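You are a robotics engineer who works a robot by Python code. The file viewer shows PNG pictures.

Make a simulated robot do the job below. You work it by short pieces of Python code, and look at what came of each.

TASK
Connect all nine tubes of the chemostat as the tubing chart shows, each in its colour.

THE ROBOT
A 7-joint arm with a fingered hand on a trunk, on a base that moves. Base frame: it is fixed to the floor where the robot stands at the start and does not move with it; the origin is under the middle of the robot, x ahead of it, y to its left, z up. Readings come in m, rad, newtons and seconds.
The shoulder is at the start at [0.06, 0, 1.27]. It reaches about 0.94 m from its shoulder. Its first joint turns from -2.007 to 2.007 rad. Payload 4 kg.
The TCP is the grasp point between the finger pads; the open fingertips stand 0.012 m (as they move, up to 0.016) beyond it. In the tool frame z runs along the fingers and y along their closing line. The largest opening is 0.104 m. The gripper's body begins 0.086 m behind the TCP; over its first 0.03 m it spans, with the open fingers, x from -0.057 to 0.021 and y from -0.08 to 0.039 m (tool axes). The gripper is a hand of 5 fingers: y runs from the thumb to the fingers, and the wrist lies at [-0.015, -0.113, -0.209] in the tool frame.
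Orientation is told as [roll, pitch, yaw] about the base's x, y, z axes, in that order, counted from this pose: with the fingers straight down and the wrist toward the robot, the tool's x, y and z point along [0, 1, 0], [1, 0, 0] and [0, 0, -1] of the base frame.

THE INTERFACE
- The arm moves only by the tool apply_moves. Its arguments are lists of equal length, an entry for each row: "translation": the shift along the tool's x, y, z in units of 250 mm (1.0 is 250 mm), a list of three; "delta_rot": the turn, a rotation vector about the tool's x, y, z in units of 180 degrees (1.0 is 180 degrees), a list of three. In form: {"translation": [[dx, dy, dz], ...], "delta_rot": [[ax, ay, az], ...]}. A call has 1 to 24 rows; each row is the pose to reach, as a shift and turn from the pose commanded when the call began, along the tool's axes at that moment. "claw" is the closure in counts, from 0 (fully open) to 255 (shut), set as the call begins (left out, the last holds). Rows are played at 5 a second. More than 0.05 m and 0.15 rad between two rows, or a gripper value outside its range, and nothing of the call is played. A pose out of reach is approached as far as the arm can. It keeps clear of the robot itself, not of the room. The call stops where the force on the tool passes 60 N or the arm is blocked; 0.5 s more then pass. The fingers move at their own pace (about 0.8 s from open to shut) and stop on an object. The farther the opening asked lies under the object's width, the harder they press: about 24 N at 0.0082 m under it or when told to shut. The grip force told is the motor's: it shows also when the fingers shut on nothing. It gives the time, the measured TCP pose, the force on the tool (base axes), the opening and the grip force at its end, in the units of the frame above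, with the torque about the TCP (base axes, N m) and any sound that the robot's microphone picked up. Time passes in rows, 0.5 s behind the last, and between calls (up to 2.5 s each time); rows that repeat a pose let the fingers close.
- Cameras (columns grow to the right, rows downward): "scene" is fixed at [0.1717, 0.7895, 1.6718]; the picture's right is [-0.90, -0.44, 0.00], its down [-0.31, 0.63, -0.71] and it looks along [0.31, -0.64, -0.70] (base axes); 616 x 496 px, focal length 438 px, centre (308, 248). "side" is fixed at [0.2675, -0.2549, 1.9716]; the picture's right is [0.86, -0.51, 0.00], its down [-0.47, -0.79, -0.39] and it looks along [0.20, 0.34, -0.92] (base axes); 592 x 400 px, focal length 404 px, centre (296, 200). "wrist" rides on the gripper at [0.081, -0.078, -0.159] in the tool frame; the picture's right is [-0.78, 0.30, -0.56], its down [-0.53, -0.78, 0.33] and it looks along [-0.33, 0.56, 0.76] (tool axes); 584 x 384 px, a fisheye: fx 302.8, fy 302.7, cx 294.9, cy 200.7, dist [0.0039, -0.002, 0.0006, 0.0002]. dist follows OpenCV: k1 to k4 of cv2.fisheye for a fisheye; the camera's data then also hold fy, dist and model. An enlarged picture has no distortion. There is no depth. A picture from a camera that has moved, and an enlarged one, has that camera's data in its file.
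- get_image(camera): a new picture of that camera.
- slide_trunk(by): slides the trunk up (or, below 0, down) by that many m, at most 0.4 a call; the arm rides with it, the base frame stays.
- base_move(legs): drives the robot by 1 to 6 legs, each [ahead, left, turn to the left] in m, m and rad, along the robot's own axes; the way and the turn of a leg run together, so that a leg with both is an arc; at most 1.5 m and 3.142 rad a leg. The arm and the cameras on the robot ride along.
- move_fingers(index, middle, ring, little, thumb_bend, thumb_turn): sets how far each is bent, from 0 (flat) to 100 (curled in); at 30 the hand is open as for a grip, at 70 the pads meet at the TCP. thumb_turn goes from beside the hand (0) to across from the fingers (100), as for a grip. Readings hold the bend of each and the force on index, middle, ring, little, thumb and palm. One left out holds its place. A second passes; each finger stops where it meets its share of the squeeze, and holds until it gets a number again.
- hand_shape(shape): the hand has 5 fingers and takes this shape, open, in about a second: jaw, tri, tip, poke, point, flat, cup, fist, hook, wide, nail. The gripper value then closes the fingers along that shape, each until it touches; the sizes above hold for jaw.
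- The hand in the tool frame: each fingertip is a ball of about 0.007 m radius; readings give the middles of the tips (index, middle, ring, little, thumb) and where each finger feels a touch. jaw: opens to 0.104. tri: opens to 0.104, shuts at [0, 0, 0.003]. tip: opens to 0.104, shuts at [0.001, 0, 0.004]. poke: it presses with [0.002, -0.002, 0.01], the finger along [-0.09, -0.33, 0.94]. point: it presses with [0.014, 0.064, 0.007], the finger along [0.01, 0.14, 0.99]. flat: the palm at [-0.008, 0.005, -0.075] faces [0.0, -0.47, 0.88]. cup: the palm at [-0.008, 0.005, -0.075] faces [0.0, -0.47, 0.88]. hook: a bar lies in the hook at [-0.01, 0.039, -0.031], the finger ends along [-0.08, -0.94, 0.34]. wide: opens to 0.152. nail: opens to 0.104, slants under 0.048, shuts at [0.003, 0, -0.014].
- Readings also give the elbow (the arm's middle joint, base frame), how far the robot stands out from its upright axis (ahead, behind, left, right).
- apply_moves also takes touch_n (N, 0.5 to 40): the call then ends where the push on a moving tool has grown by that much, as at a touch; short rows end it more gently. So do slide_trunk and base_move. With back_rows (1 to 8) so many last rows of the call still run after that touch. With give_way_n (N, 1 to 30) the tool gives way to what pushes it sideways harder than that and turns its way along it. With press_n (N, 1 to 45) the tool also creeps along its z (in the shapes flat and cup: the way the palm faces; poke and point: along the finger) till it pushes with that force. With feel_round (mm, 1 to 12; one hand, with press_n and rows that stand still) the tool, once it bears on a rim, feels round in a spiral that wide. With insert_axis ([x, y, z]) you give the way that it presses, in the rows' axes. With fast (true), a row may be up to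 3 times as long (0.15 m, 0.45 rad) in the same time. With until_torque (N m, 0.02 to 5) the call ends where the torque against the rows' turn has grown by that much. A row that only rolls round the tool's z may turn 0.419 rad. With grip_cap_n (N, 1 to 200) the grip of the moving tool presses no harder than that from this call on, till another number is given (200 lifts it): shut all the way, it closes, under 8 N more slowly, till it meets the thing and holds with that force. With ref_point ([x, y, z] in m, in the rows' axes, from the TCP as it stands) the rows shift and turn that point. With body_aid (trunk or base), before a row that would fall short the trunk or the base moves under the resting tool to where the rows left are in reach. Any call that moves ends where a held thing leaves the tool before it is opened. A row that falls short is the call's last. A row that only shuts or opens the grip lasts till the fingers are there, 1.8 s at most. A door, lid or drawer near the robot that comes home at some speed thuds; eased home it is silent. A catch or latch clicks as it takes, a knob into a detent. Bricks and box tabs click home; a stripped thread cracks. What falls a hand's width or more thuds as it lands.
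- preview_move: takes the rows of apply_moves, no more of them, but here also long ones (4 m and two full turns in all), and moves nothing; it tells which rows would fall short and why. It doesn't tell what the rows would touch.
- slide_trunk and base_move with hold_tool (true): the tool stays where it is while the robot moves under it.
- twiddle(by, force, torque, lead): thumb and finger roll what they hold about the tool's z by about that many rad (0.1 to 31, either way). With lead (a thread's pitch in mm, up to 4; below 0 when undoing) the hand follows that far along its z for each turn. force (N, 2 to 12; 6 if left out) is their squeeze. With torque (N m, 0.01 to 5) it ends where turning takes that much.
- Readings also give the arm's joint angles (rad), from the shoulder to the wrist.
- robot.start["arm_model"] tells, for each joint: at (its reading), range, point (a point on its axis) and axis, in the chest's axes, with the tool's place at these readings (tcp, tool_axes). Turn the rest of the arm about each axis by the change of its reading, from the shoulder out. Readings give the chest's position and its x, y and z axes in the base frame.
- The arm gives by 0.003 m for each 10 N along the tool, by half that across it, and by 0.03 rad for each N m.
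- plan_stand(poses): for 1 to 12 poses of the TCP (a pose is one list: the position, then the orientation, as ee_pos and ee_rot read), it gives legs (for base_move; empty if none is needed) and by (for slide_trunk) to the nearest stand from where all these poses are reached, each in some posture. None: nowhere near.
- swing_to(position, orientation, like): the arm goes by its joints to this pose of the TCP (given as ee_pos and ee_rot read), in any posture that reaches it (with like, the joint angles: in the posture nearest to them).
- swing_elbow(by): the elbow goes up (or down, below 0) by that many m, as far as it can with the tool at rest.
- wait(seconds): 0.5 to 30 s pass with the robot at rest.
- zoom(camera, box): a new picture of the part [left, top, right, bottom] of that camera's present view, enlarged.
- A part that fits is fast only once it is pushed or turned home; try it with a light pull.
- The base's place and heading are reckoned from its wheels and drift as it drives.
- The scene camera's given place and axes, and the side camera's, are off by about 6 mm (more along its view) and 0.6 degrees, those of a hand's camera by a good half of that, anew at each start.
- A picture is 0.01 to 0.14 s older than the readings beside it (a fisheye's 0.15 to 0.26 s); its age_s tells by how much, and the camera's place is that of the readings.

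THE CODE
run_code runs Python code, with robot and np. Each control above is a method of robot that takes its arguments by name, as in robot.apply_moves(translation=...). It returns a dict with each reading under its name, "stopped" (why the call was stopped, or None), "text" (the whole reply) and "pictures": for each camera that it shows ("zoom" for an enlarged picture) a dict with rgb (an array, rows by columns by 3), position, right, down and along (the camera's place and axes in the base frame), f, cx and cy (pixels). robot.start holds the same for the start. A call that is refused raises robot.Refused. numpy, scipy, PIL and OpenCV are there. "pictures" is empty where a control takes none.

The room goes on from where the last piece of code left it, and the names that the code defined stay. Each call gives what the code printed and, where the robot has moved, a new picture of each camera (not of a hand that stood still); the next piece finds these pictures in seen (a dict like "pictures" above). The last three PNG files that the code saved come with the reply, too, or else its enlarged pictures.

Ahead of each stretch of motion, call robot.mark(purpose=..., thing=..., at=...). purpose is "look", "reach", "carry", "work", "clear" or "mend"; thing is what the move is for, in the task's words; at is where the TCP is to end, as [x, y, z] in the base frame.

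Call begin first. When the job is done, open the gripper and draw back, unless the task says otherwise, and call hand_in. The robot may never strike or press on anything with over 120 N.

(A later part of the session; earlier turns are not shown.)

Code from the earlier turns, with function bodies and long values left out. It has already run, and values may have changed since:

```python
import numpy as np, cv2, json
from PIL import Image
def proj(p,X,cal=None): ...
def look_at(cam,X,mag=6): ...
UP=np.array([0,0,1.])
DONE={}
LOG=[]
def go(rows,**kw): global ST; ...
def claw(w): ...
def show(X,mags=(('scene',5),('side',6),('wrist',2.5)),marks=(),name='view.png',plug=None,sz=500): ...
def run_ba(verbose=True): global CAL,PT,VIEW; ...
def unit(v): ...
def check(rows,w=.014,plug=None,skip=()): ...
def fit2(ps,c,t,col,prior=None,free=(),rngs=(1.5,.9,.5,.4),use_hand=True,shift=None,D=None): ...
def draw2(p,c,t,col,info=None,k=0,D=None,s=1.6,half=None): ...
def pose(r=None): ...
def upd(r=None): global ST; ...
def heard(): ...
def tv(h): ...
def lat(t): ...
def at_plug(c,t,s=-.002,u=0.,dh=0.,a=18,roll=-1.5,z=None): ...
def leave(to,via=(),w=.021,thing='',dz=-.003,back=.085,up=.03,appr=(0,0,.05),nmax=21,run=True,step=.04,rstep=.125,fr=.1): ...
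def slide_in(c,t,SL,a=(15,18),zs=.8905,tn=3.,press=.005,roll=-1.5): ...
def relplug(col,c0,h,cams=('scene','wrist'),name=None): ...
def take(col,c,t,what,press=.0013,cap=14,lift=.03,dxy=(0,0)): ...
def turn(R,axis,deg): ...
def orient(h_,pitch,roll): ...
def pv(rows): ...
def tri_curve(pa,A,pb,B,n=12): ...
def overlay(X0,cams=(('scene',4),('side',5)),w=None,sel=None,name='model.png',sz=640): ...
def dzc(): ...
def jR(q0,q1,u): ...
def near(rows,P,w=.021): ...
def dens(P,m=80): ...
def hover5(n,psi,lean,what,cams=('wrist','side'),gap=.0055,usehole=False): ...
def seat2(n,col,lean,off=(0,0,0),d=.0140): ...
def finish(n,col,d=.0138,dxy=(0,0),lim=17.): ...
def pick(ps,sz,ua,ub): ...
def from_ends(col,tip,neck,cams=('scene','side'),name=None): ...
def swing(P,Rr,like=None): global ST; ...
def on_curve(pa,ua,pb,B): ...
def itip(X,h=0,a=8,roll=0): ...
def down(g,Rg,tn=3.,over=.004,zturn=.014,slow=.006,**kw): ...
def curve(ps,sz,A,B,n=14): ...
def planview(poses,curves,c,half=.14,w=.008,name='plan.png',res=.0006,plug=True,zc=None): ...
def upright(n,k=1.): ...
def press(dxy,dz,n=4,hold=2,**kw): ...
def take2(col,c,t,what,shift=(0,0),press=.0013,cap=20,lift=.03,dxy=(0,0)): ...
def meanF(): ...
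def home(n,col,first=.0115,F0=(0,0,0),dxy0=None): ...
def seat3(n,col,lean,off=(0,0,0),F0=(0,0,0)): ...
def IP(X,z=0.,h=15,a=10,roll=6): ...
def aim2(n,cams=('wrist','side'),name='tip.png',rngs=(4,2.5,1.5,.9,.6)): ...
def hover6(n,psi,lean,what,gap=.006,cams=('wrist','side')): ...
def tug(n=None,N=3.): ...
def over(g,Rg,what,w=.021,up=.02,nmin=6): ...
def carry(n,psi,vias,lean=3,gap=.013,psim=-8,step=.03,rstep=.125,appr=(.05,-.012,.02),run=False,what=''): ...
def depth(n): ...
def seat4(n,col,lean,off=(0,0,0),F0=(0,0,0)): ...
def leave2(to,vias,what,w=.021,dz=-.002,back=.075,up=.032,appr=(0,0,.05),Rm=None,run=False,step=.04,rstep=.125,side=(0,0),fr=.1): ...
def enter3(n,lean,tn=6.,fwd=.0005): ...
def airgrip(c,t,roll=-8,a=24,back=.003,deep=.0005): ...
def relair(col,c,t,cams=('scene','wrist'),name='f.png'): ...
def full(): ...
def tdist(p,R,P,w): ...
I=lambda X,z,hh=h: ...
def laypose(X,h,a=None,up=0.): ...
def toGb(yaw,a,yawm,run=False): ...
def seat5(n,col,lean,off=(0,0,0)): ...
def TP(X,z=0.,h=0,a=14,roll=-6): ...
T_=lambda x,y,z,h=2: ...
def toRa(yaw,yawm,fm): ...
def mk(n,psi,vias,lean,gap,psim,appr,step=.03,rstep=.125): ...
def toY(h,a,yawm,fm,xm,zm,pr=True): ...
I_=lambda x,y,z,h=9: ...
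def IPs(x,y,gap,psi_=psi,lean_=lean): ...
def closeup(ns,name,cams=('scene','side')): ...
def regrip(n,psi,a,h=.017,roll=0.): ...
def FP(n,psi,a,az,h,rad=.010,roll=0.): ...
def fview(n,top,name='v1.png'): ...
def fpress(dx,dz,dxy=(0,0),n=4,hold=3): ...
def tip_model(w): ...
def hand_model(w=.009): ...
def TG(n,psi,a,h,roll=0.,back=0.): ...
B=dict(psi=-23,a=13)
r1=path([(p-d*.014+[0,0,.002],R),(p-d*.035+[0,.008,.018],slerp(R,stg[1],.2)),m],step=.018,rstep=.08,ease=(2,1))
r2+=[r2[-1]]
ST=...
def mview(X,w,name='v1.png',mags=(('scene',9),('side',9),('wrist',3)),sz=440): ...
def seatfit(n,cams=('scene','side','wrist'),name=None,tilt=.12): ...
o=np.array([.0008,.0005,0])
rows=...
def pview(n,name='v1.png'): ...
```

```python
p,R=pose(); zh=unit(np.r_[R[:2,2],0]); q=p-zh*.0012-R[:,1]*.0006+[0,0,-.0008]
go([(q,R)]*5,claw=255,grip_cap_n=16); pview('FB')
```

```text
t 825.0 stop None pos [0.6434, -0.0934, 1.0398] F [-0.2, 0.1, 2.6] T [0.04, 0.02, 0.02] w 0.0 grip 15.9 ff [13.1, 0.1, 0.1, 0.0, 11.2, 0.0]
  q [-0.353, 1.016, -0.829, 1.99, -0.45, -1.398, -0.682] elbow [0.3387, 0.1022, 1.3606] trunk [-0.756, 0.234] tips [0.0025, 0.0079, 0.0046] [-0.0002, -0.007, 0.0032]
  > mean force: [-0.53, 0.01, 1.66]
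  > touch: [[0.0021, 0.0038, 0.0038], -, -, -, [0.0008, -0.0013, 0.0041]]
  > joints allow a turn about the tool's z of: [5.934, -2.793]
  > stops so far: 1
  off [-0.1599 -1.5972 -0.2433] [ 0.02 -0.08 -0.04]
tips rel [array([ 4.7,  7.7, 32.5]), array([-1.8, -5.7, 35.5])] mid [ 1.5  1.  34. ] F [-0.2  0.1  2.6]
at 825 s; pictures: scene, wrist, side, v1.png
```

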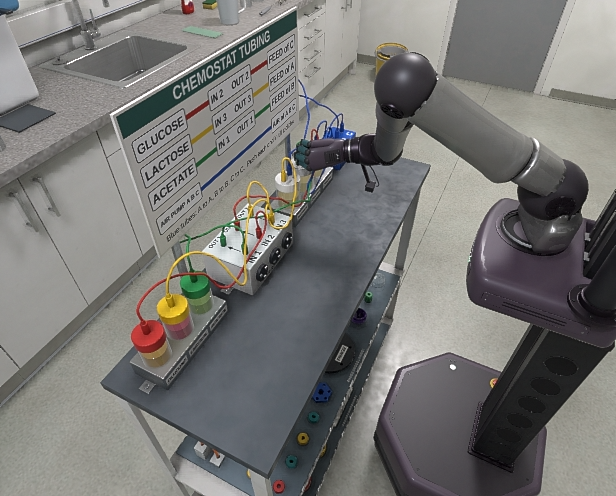

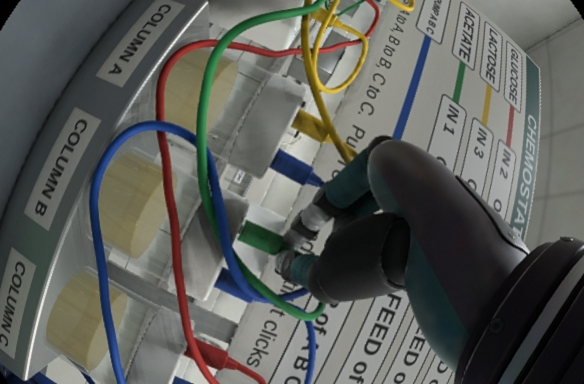

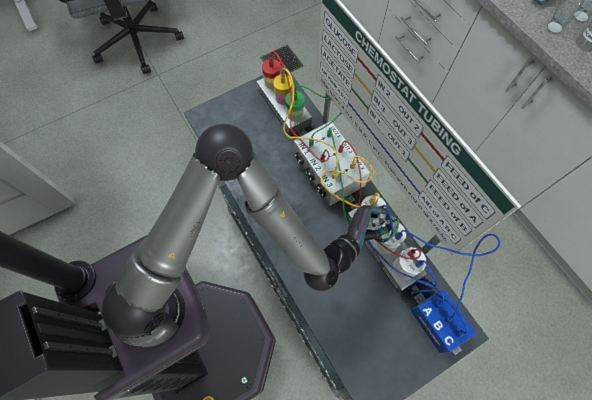

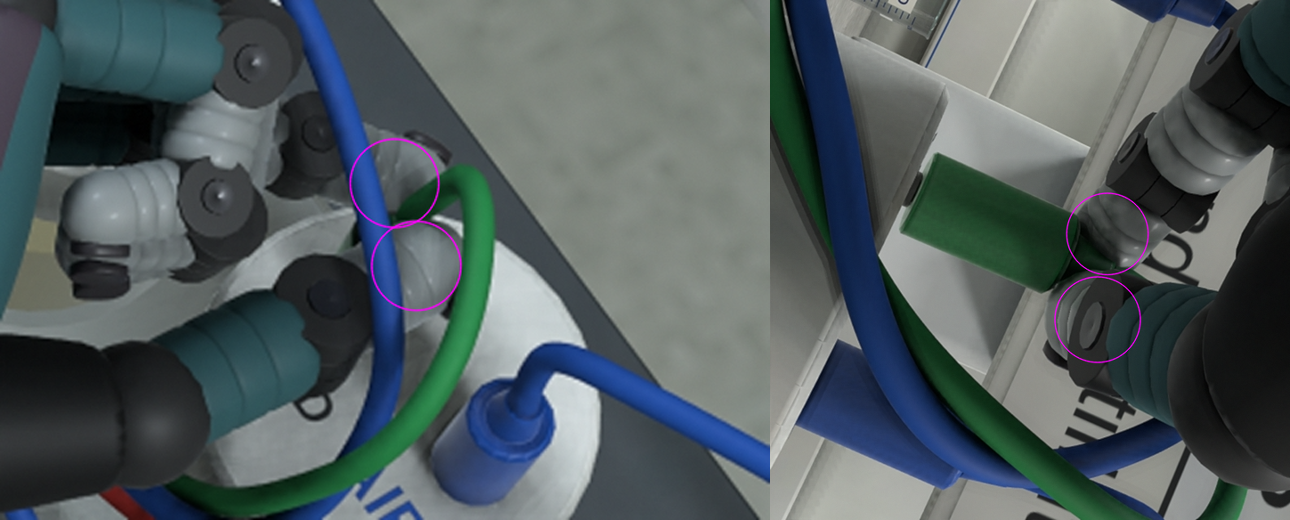

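```python
press((-.0004,0),.008,n=5,hold=3); print(meanF(),heard()); pview('FB')
```

```text
t 826.8 stop None pos [0.645, -0.0922, 1.0378] F [0.2, 1.1, 10.5] T [0.1, -0.07, 0.01] w 0.0 grip 16.3 ff [15.2, 0.0, 0.0, 0.1, 12.1, 0.0]
  q [-0.347, 1.03, -0.817, 1.984, -0.435, -1.408, -0.691] elbow [0.3424, 0.1019, 1.3553] trunk [-0.756, 0.234] tips [0.0008, 0.0081, 0.0045] [-0.003, -0.0072, 0.003]
  > mean force: [0.01, 0.68, 10.39]
  > touch: [[0.0019, 0.0049, 0.0037], -, -, -, [-0.002, -0.0021, 0.0039]]
  > joints allow a turn about the tool's z of: [5.934, -2.793]
  > stops so far: 1
  off [1.5205 0.9094 4.7477] [ 0.11 -0.42  0.07]
  sank 3.4 []
[ 0.01  0.68 10.39] []
tips rel [array([ 5.9,  9. , 30.9]), array([-0.6, -4.9, 34.9])] mid [ 2.6  2.1 32.9] F [ 0.2  1.1 10.5]
at 827 s; pictures: scene, wrist, side, v1.png
```

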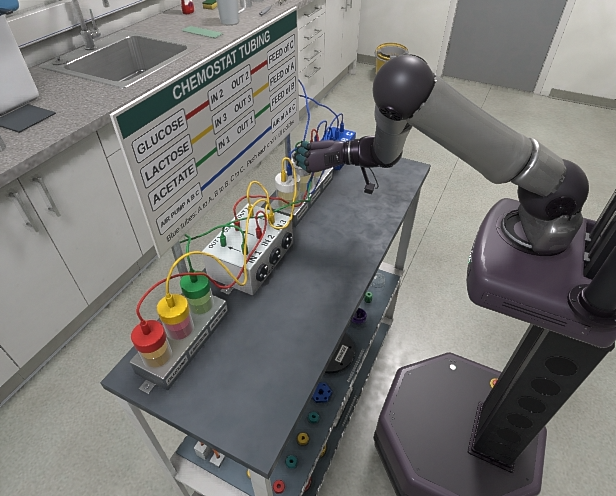

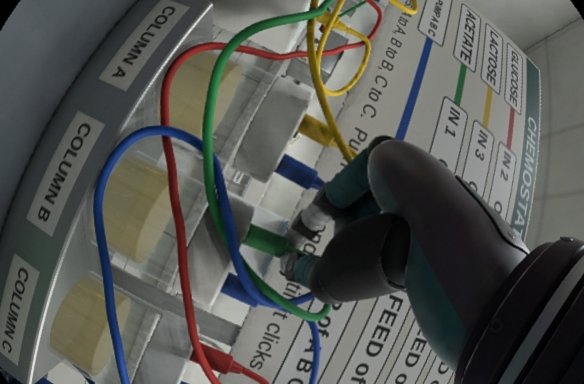

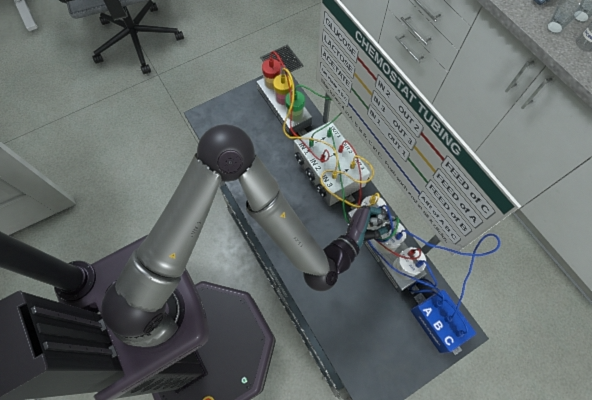

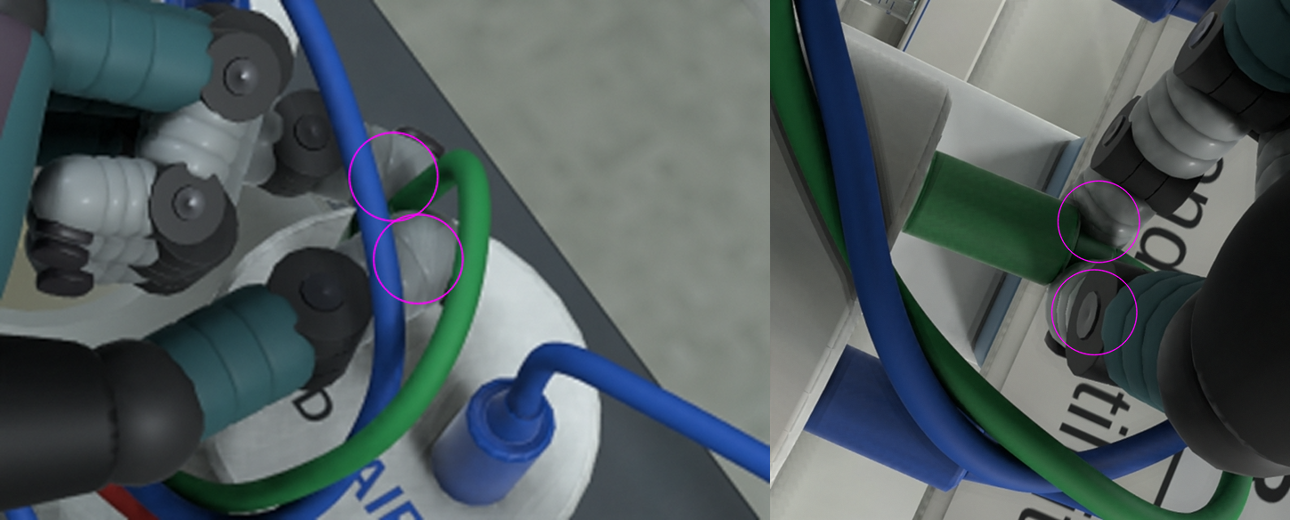

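```python
c,t=seatfit('FB',name='v2.png',cams=('scene','wrist'))
ps=show(PT['FB']+[0,0,.006],mags=(('scene',16),('wrist',8)),sz=500,name='v1.png')
```

```text
FB centre [ 3.2  2.  14.4] tilt of top [-3.9  3.1] out by 1.6 56 73 [2, 71]
at 827 s; pictures: v2.png, v1.png
```

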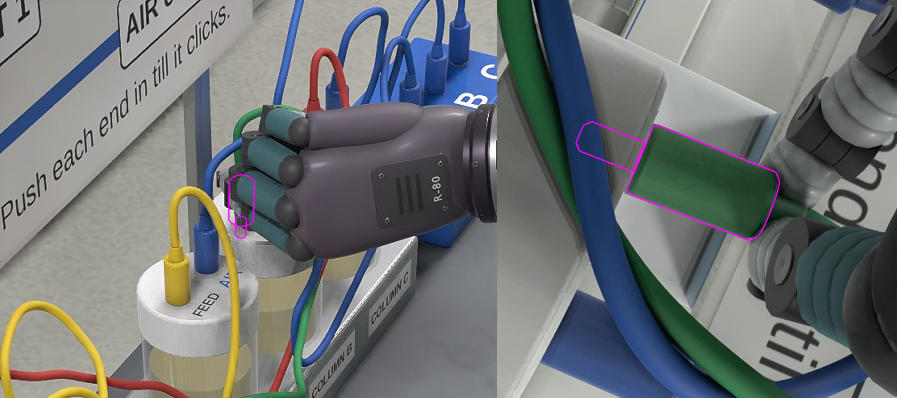

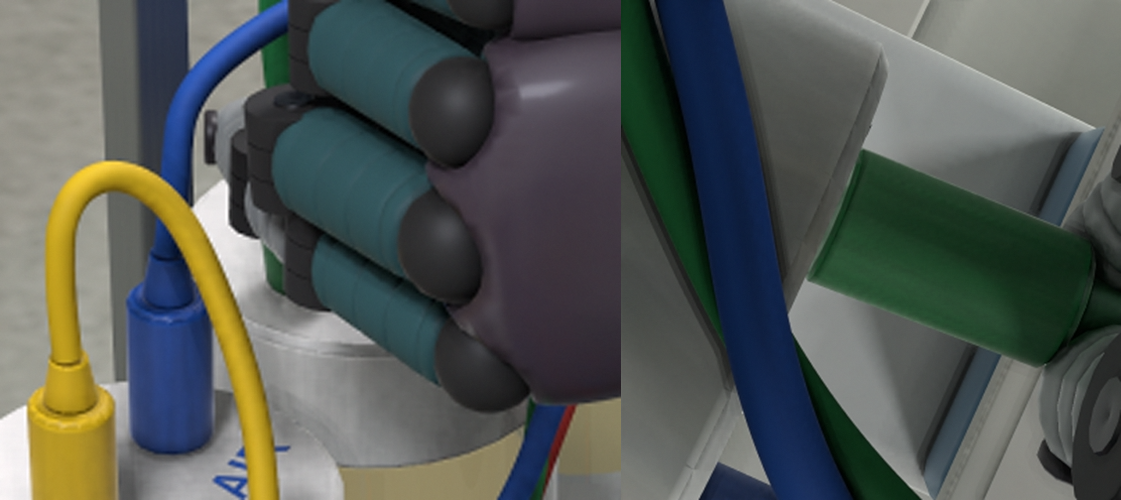

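```python
press((-.0012,-.0010),.0085,n=5,hold=3,grip_cap_n=20); print(meanF(),heard()); pview('FB')
```

```text
t 828.5 stop None pos [0.6442, -0.0935, 1.0345] F [1.5, 1.5, 21.0] T [0.16, -0.17, 0.02] w 0.0 grip 20.5 ff [26.0, 0.0, 0.0, 0.0, 15.4, 0.1]
  q [-0.337, 1.045, -0.808, 1.981, -0.419, -1.429, -0.702] elbow [0.3455, 0.0986, 1.355] trunk [-0.756, 0.234] tips [0.0015, 0.0089, 0.005] [-0.0056, -0.0056, 0.0015]
  > mean force: [0.93, 1.86, 20.38]
  > touch: [[0.0019, 0.0072, 0.0051], -, -, -, [-0.0032, -0.001, 0.0034]]
  > joints allow a turn about the tool's z of: [5.76, -2.793]
  > stops so far: 1
  off [ 0.0084 -1.1117  5.4539] [ 0.04 -0.7  -0.03]
  sank 2.9 []
[ 0.93  1.86 20.38] []
tips rel [array([ 4.9,  7.9, 27.3]), array([-2.5, -4.8, 34.8])] mid [ 1.2  1.5 31.1] F [ 1.5  1.5 21. ]
at 829 s; pictures: scene, wrist, side, v1.png
```

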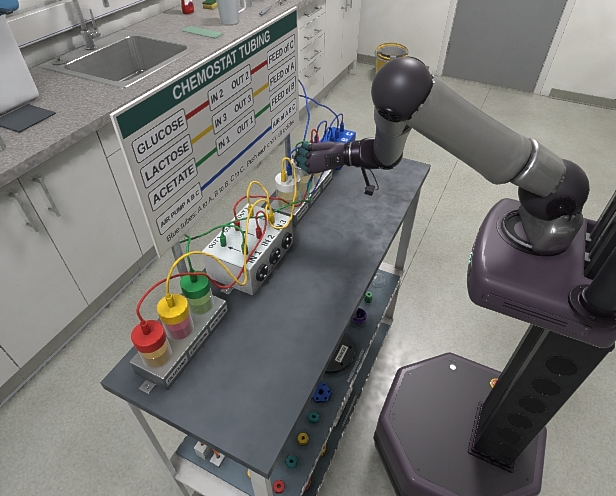

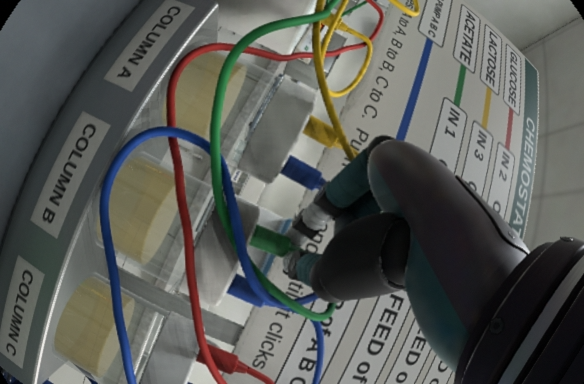

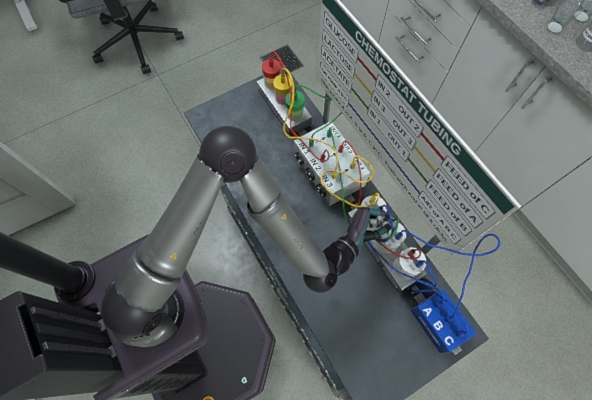

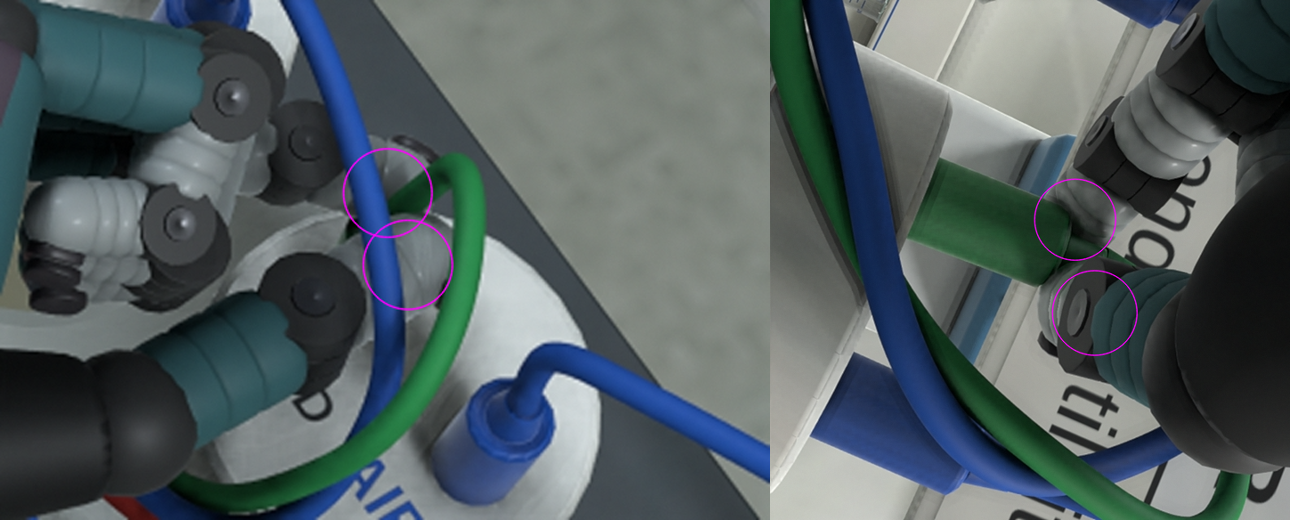

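```python
def rings(ns,cam='wrist',mag=10,name='v1.png',hs=(.0256,),sz=420):
    ims=[]
    for n in ns:
        q=look_at(cam,PT[n]+[0,0,.014],mag); im=cv2.resize(q['rgb'],None,fx=2,fy=2,interpolation=cv2.INTER_CUBIC)
        for z,rr,cl in [(0,.007,(255,255,0))]+[(h,.007,(255,0,255)) for h in hs]:
            for a in np.linspace(0,2*np.pi,36,endpoint=False):
                u=proj(q,PT[n]+[rr*np.cos(a),rr*np.sin(a),z])*2; cv2.circle(im,(int(round(u[0]-.5)),int(round(u[1]-.5))),1,cl,-1)
        u=proj(q,PT[n]+[0,0,.014])*2; hw=int(2*np.linalg.norm(proj(q,PT[n]+q['right']*.022)-proj(q,PT[n])))
        im=np.pad(im,((700,700),(700,700),(0,0)))[int(u[1])+700-hw:int(u[1])+700+hw,int(u[0])+700-hw:int(u[0])+700+hw]; ims.append(cv2.resize(im,(sz,sz),interpolation=cv2.INTER_AREA))
    Image.fromarray(np.hstack(ims)).save(name)
rings(('FA','AA','FB','FC'),mag=6); print(ST['finger forces'],ST['touch'])
```

```text
[26.0, 0.0, 0.0, 0.0, 15.4, 0.1] [[0.0019, 0.0072, 0.0051], None, None, None, [-0.0032, -0.001, 0.0034]]
at 829 s; pictures: v1.png
```

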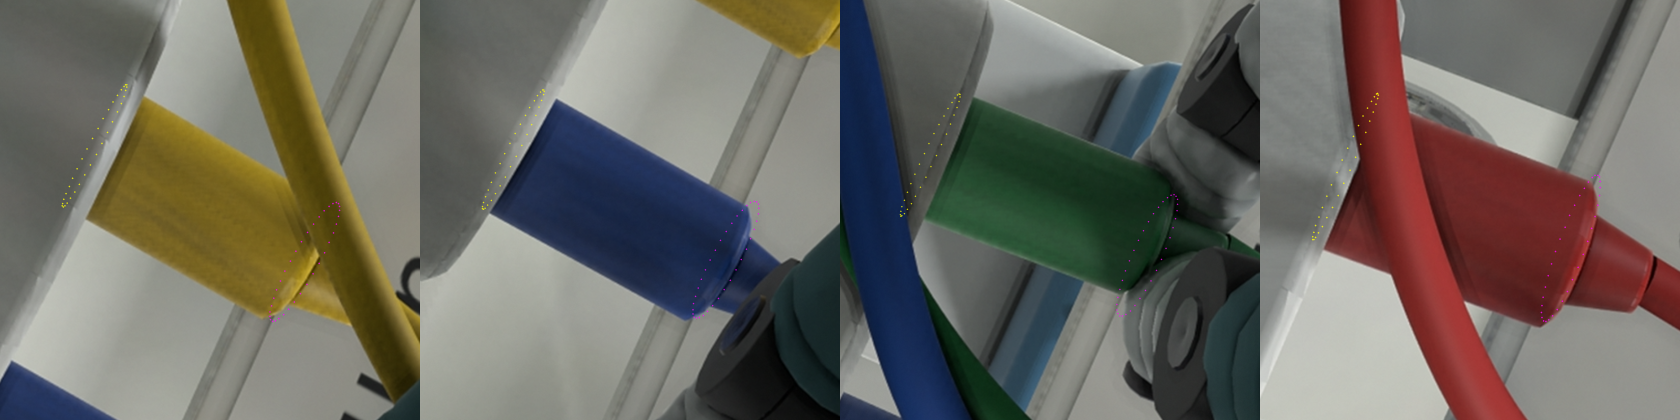

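```python
p,R=pose(); s=np.array([-.0005,-.0016,0])
rows=[(p+s*.5,R),(p+s,R),(p+s+[0,0,-.001],R),(p+s+[0,0,-.001],R)]+[(p+s*u+[0,0,z],R) for u,z in((.9,.003),(.7,.007),(.5,.011),(.4,.0138),(.4,.0138),(.4,.0138))]
go(rows); print(meanF(),heard()); rings(('FA','AA','FB','FC'),mag=6,name='v2.png'); pview('FB')
```

```text
t 830.6 stop None pos [0.6436, -0.0941, 1.0365] F [0.1, 1.4, -0.5] T [0.02, -0.04, -0.01] w 0.0 grip 19.7 ff [20.1, 0.1, 0.0, 0.1, 17.1, 0.0]
  q [-0.346, 1.023, -0.82, 1.991, -0.447, -1.405, -0.688] elbow [0.3422, 0.1002, 1.3608] trunk [-0.756, 0.234] tips [0.0015, 0.0089, 0.005] [-0.0017, -0.0055, 0.0024]
  > mean force: [0.54, 0.53, 0.69]
  > touch: [[0.0007, 0.0061, 0.0039], -, -, -, [-0.0011, -0.0007, 0.0026]]
  > joints allow a turn about the tool's z of: [5.934, -2.793]
  > stops so far: 1
  off [  0.7734   0.586  -11.8976] [-0.06  1.24 -0.11]
[0.54 0.53 0.69] []
tips rel [array([ 5.1,  7.9, 29.4]), array([-2.2, -4.6, 33.1])] mid [ 1.5  1.7 31.2] F [ 0.1  1.4 -0.5]
at 831 s; pictures: scene, wrist, side, v2.png, v1.png
```

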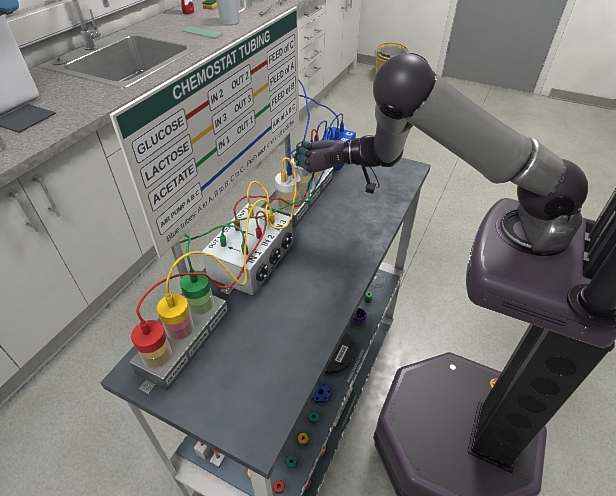

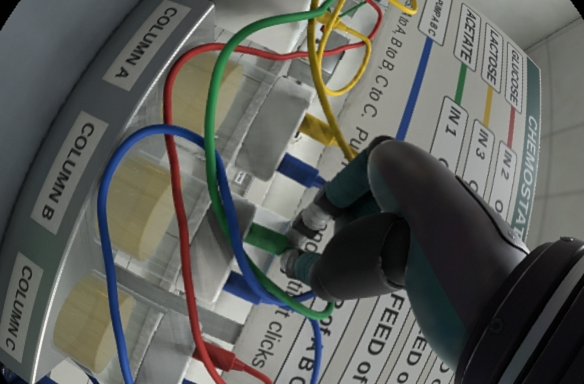

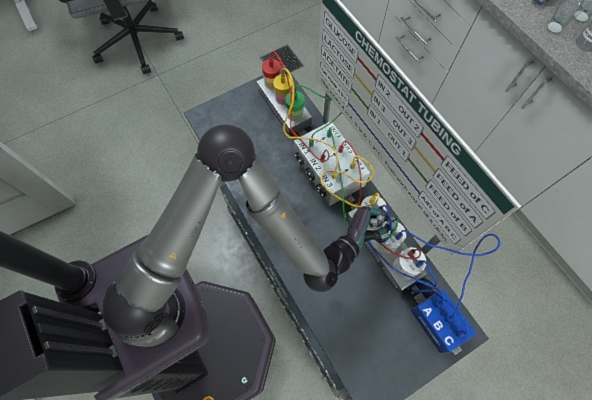

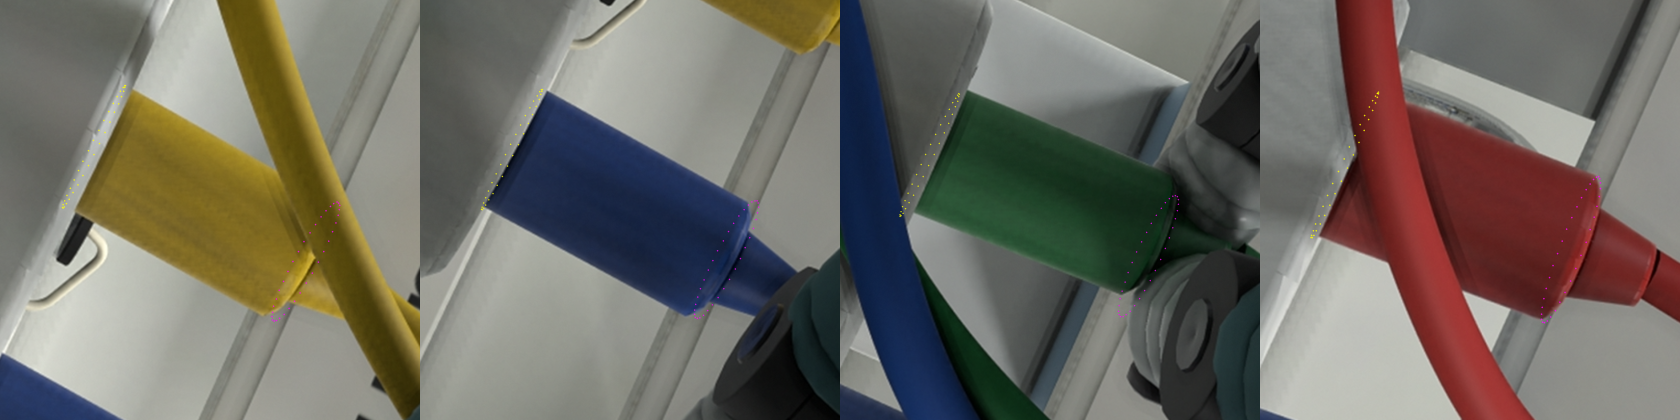

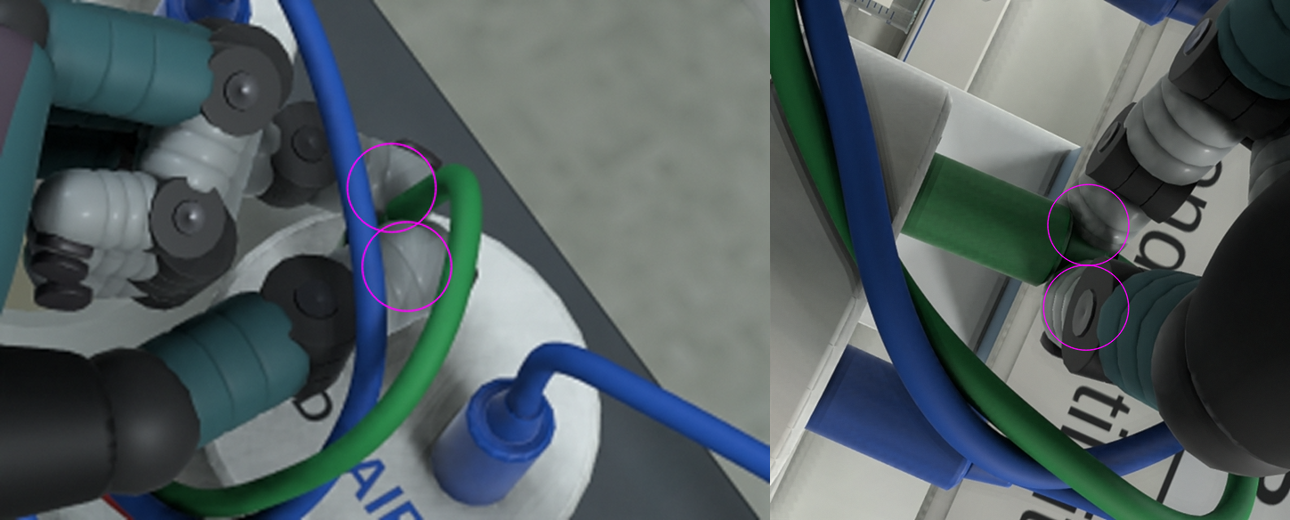

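```python
p,R=pose(); zh=unit(np.r_[R[:2,2],0])
robot.mark(purpose='clear',thing='let go of the green tube end in FEED B',at=(p-zh*.07+[0,0,.015]).tolist())
rows=[(p+[0,0,.0005],R),(p+[0,0,.0015],R),(p+[0,0,.003]-zh*.001,R),(p+[0,0,.004]-zh*.003,R),(p+[0,0,.004]-zh*.003,R)]
go(rows,claw=claw(.014)); rings(('FA','AA','FB','FC'),mag=6,name='v2.png'); pview('FB')
```

```text
t 832.3 stop None pos [0.6392, -0.0941, 1.0414] F [0.0, 0.7, 0.5] T [-0.01, 0.04, -0.05] w 0.0141 grip 0.1 ff [0.0, 0.1, 0.0, 0.0, 0.0, 0.0]
  q [-0.353, 1.009, -0.829, 2.005, -0.456, -1.405, -0.688] elbow [0.3402, 0.1041, 1.3608] trunk [-0.756, 0.234] tips [0.0011, 0.014, 0.0048] [-0.0001, -0.0162, 0.0024]
  > joints allow a turn about the tool's z of: [5.934, -2.793]
  > stops so far: 1
  off [-0.9364 -1.0891  0.4028] [-0.12  0.03  0.01]
tips rel [array([ 3. , 13. , 34.3]), array([-10.7, -14. ,  36. ])] mid [-3.9 -0.5 35.1] F [0.  0.7 0.5]
at 832 s; pictures: scene, wrist, side, v2.png, v1.png
```

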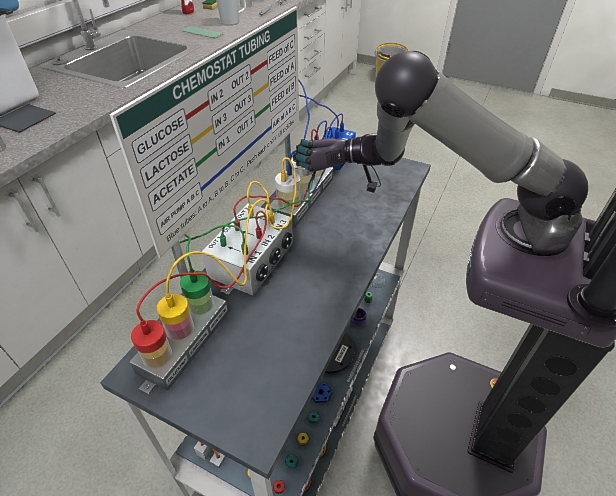

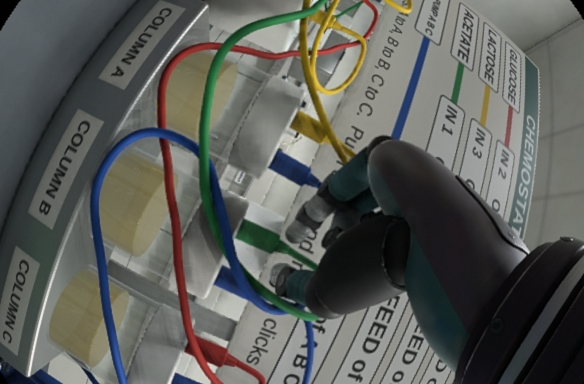

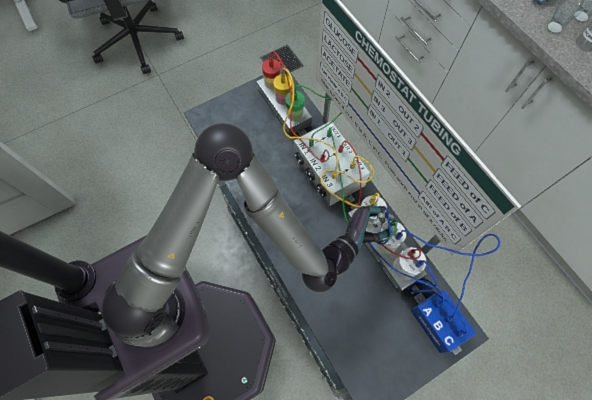

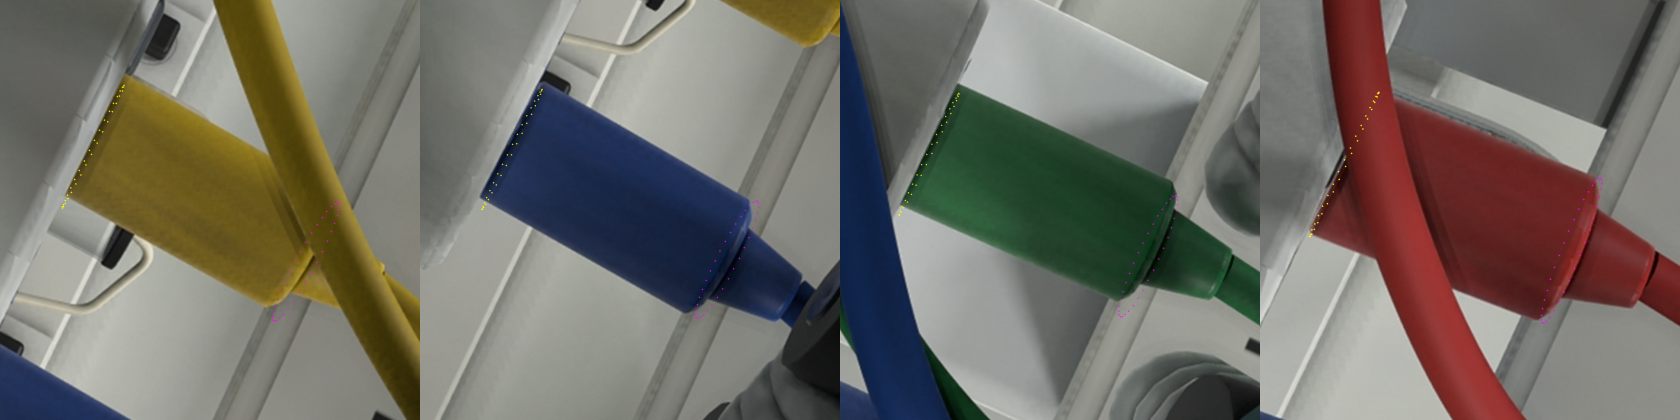

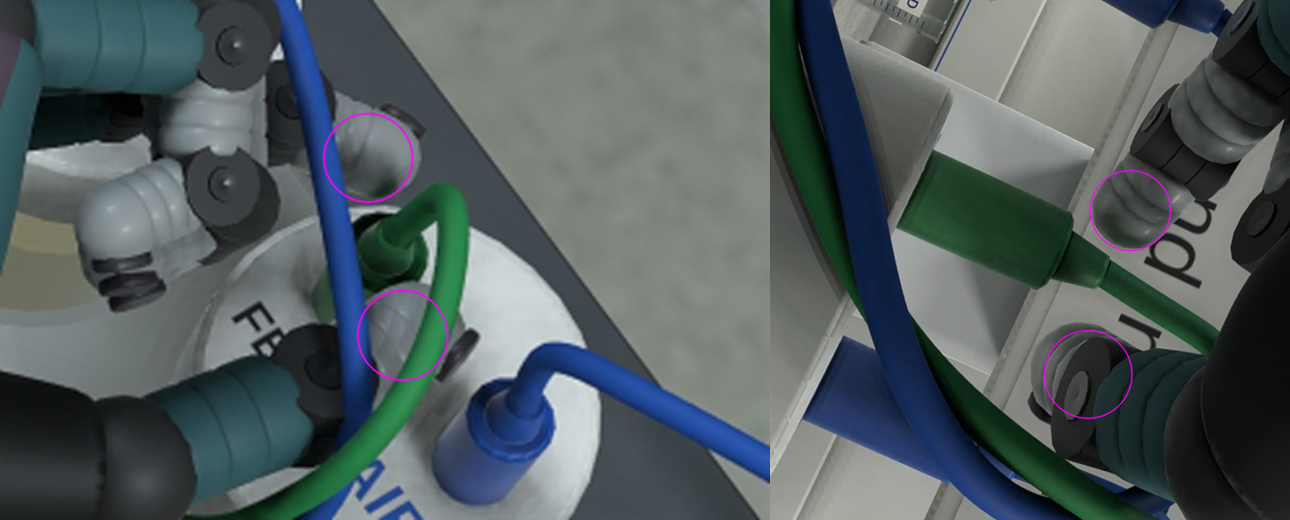

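```python
p,R=pose(); q=p+[.0042,.0009,-.0003]
robot.mark(purpose='work',thing='check the green tube end in FEED B with a light pull',at=q.tolist())
go([(p+(q-p)*u,R) for u in(.5,1)])
p,R=pose(); go([(p,R)]*5,claw=255,grip_cap_n=14); F0=meanF(); print('F0',F0)
p,R=pose(); z0=p[2]; dz=float(np.clip((F0[2]+3)/1500,.001,.004))
go([(p+[0,0,dz*u],R) for u in(.5,1,1,1,1)]); print('F',meanF(),'rose',(pose()[0][2]-z0)*1000,'of',dz*1000)
rings(('FA','AA','FB','FC'),mag=6,name='v2.png'); pview('FB')
```

```text
t 833.1 stop None pos [0.6425, -0.0929, 1.0422] F [-0.5, -0.1, 0.8] T [-0.02, -0.03, -0.03] w 0.0137 grip 0.2 ff [0.1, 0.1, 0.0, 0.0, 0.0, 0.0]
  q [-0.354, 1.011, -0.826, 1.995, -0.454, -1.395, -0.684] elbow [0.3376, 0.1009, 1.3614] trunk [-0.756, 0.234] tips [0.0011, 0.014, 0.0048] [0.0002, -0.0154, 0.0031]
  > joints allow a turn about the tool's z of: [5.934, -2.793]
  > stops so far: 1
  off [-0.5419 -0.0225  0.4862] [ 0.03  0.02 -0.03]
t 835.2 stop None pos [0.6434, -0.0913, 1.0425] F [-0.6, 1.1, 3.3] T [0.01, -0.04, 0.0] w 0.0 grip 14.2 ff [11.4, 0.0, 0.1, 0.0, 5.2, 0.1]
  q [-0.354, 1.009, -0.827, 1.993, -0.454, -1.395, -0.684] elbow [0.3368, 0.1045, 1.3642] trunk [-0.756, 0.234] tips [0.0012, 0.005, 0.0045] [-0.0013, -0.009, 0.0036]
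  > mean force: [0.27, 0.31, 1.34]
  > touch: [[0.003, 0.0007, 0.0044], -, -, -, [0.0031, -0.0046, 0.0043]]
  > joints allow a turn about the tool's z of: [5.934, -2.793]
  > stops so far: 1
  off [0.8733 0.6211 0.7154] [-0.04 -0.07  0.02]
F0 [0.27 0.31 1.34]
t 836.8 stop None pos [0.6451, -0.0913, 1.0412] F [0.3, 0.0, -2.5] T [0.05, -0.05, 0.04] w 0.0 grip 11.7 ff [7.4, 0.0, 0.1, 0.0, 2.9, 0.0]
  q [-0.354, 1.005, -0.827, 1.993, -0.456, -1.389, -0.682] elbow [0.3372, 0.1014, 1.3624] trunk [-0.756, 0.234] tips [0.0029, 0.0048, 0.0056] [-0.0013, -0.009, 0.0036]
  > mean force: [0.19, 1.07, 0.52]
  > touch: [[0.0033, 0.0011, 0.0041], -, -, -, [0.0026, -0.0056, 0.0045]]
  > joints allow a turn about the tool's z of: [6.109, -2.793]
  > stops so far: 1
  off [ 1.5107 -0.4661 -3.7531] [ 0.01  0.14 -0.07]
F [0.19 1.07 0.52] rose -0.5127139169620598 of 2.893333333333333
tips rel [array([ 5. ,  6.3, 33.1]), array([-1.2, -6. , 37.7])] mid [ 1.9  0.1 35.4] F [ 0.3  0.  -2.5]
at 837 s; pictures: scene, wrist, side, v2.png, v1.png
```

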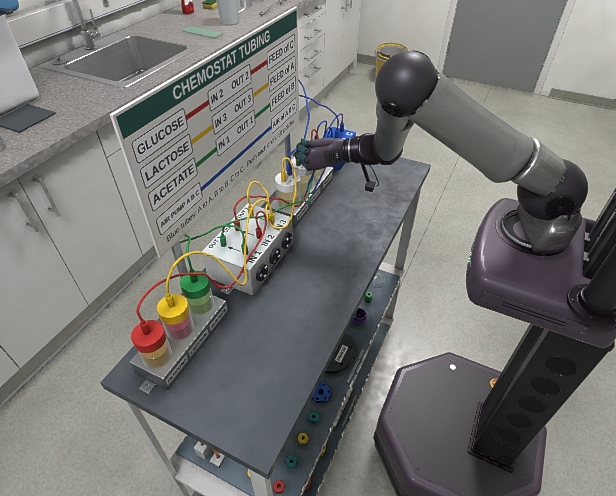

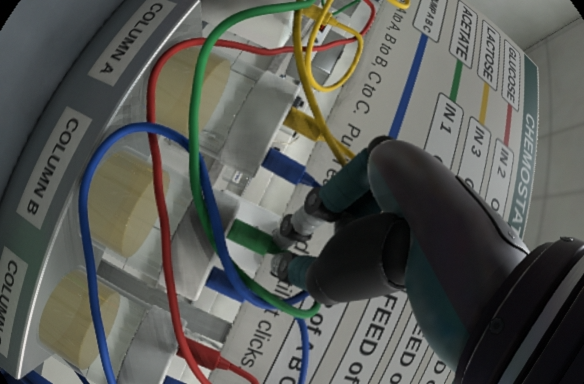

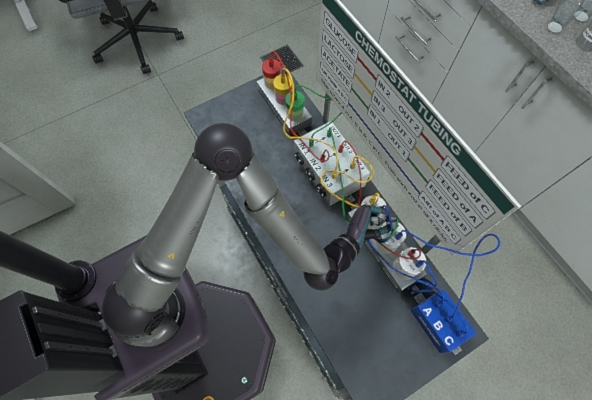

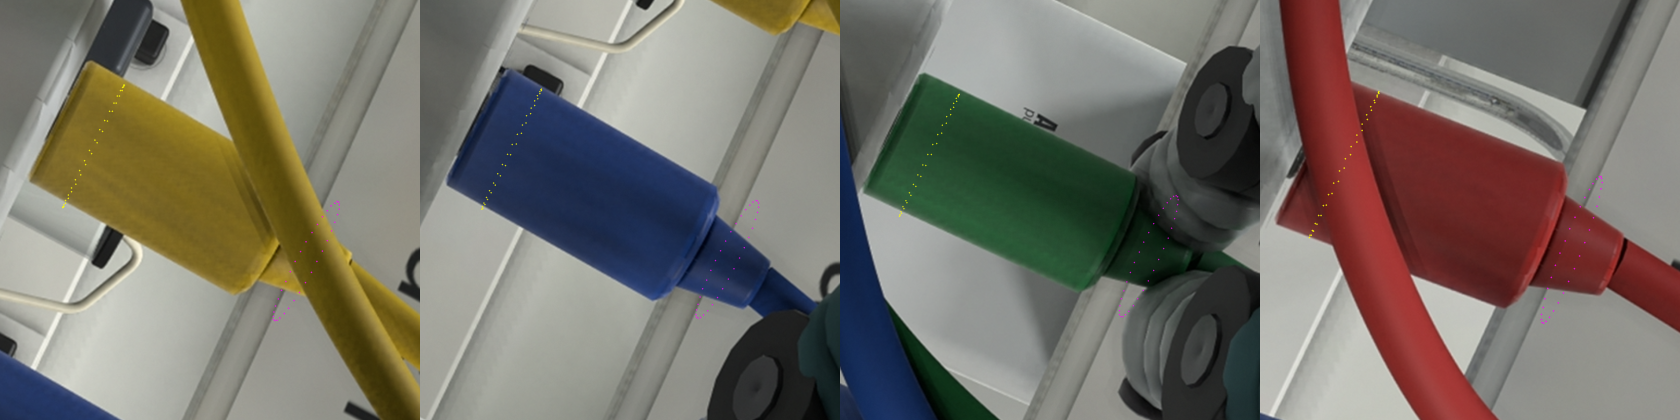

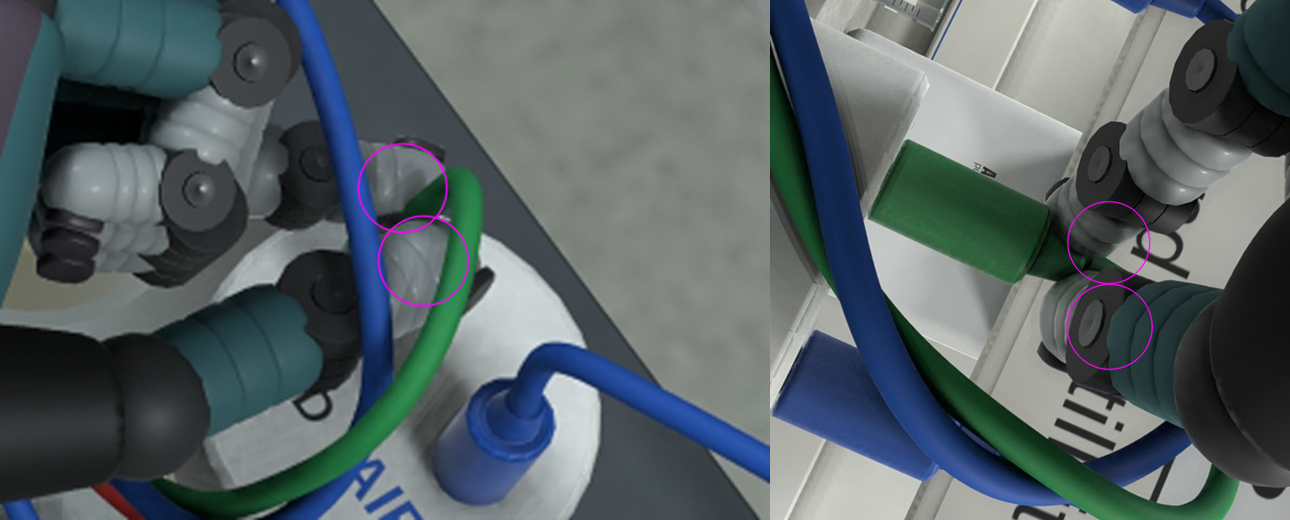

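```python
ST=robot.wait(seconds=1.0); LOG.append({k:v for k,v in ST.items() if k!='pictures'}); print(ST['text']); upd(); rings(('FA','AA','FB','FC'),mag=6,name='v2.png')
```

```text
time: 837.8
ee_pos: [0.645, -0.0925, 1.0443]
ee_rot: [-1.344, 0.001, 1.171]
contact_force: [-0.1, -0.3, -0.3]
mean force: [0.7, 0.15, 0.09]
torque: [0.0, -0.05, 0.01]
width: 0.0
grasp_force: 6.2
shape: tip
bend: [67.0, 100.0, 100.0, 100.0, 70.0, 100.0]
finger forces: [2.3, 0.0, 0.0, 0.0, 4.6, 0.1]
fingertips: [[0.0006, 0.0054, 0.0042], [-0.0086, -0.0018, -0.0593], [-0.0252, -0.0045, -0.0649], [-0.0368, -0.005, -0.0704], [-0.0002, -0.0064, 0.0032]]
touch: [[0.005, 0.0006, 0.0029], -, -, -, [0.0052, -0.0047, 0.0028]]
joint angles: [-0.356, 1.004, -0.829, 1.993, -0.456, -1.389, -0.682]
elbow: [0.3372, 0.1014, 1.3624]
trunk travel left (down, up): [-0.756, 0.234]
robot x, y, heading: [-0.0033, 0.0017, 0.003]
stands out: [0.66, 0.276, 0.276, 0.276]
chest position: [0.0025, 0.0018, 1.1774]
chest axes: [[1.0, 0.0, -0.0018], [0.0, 1.0, -0.0007], [0.0018, 0.0007, 1.0]]
stops so far: 1
at 838 s; pictures: scene, wrist, side, v2.png
```

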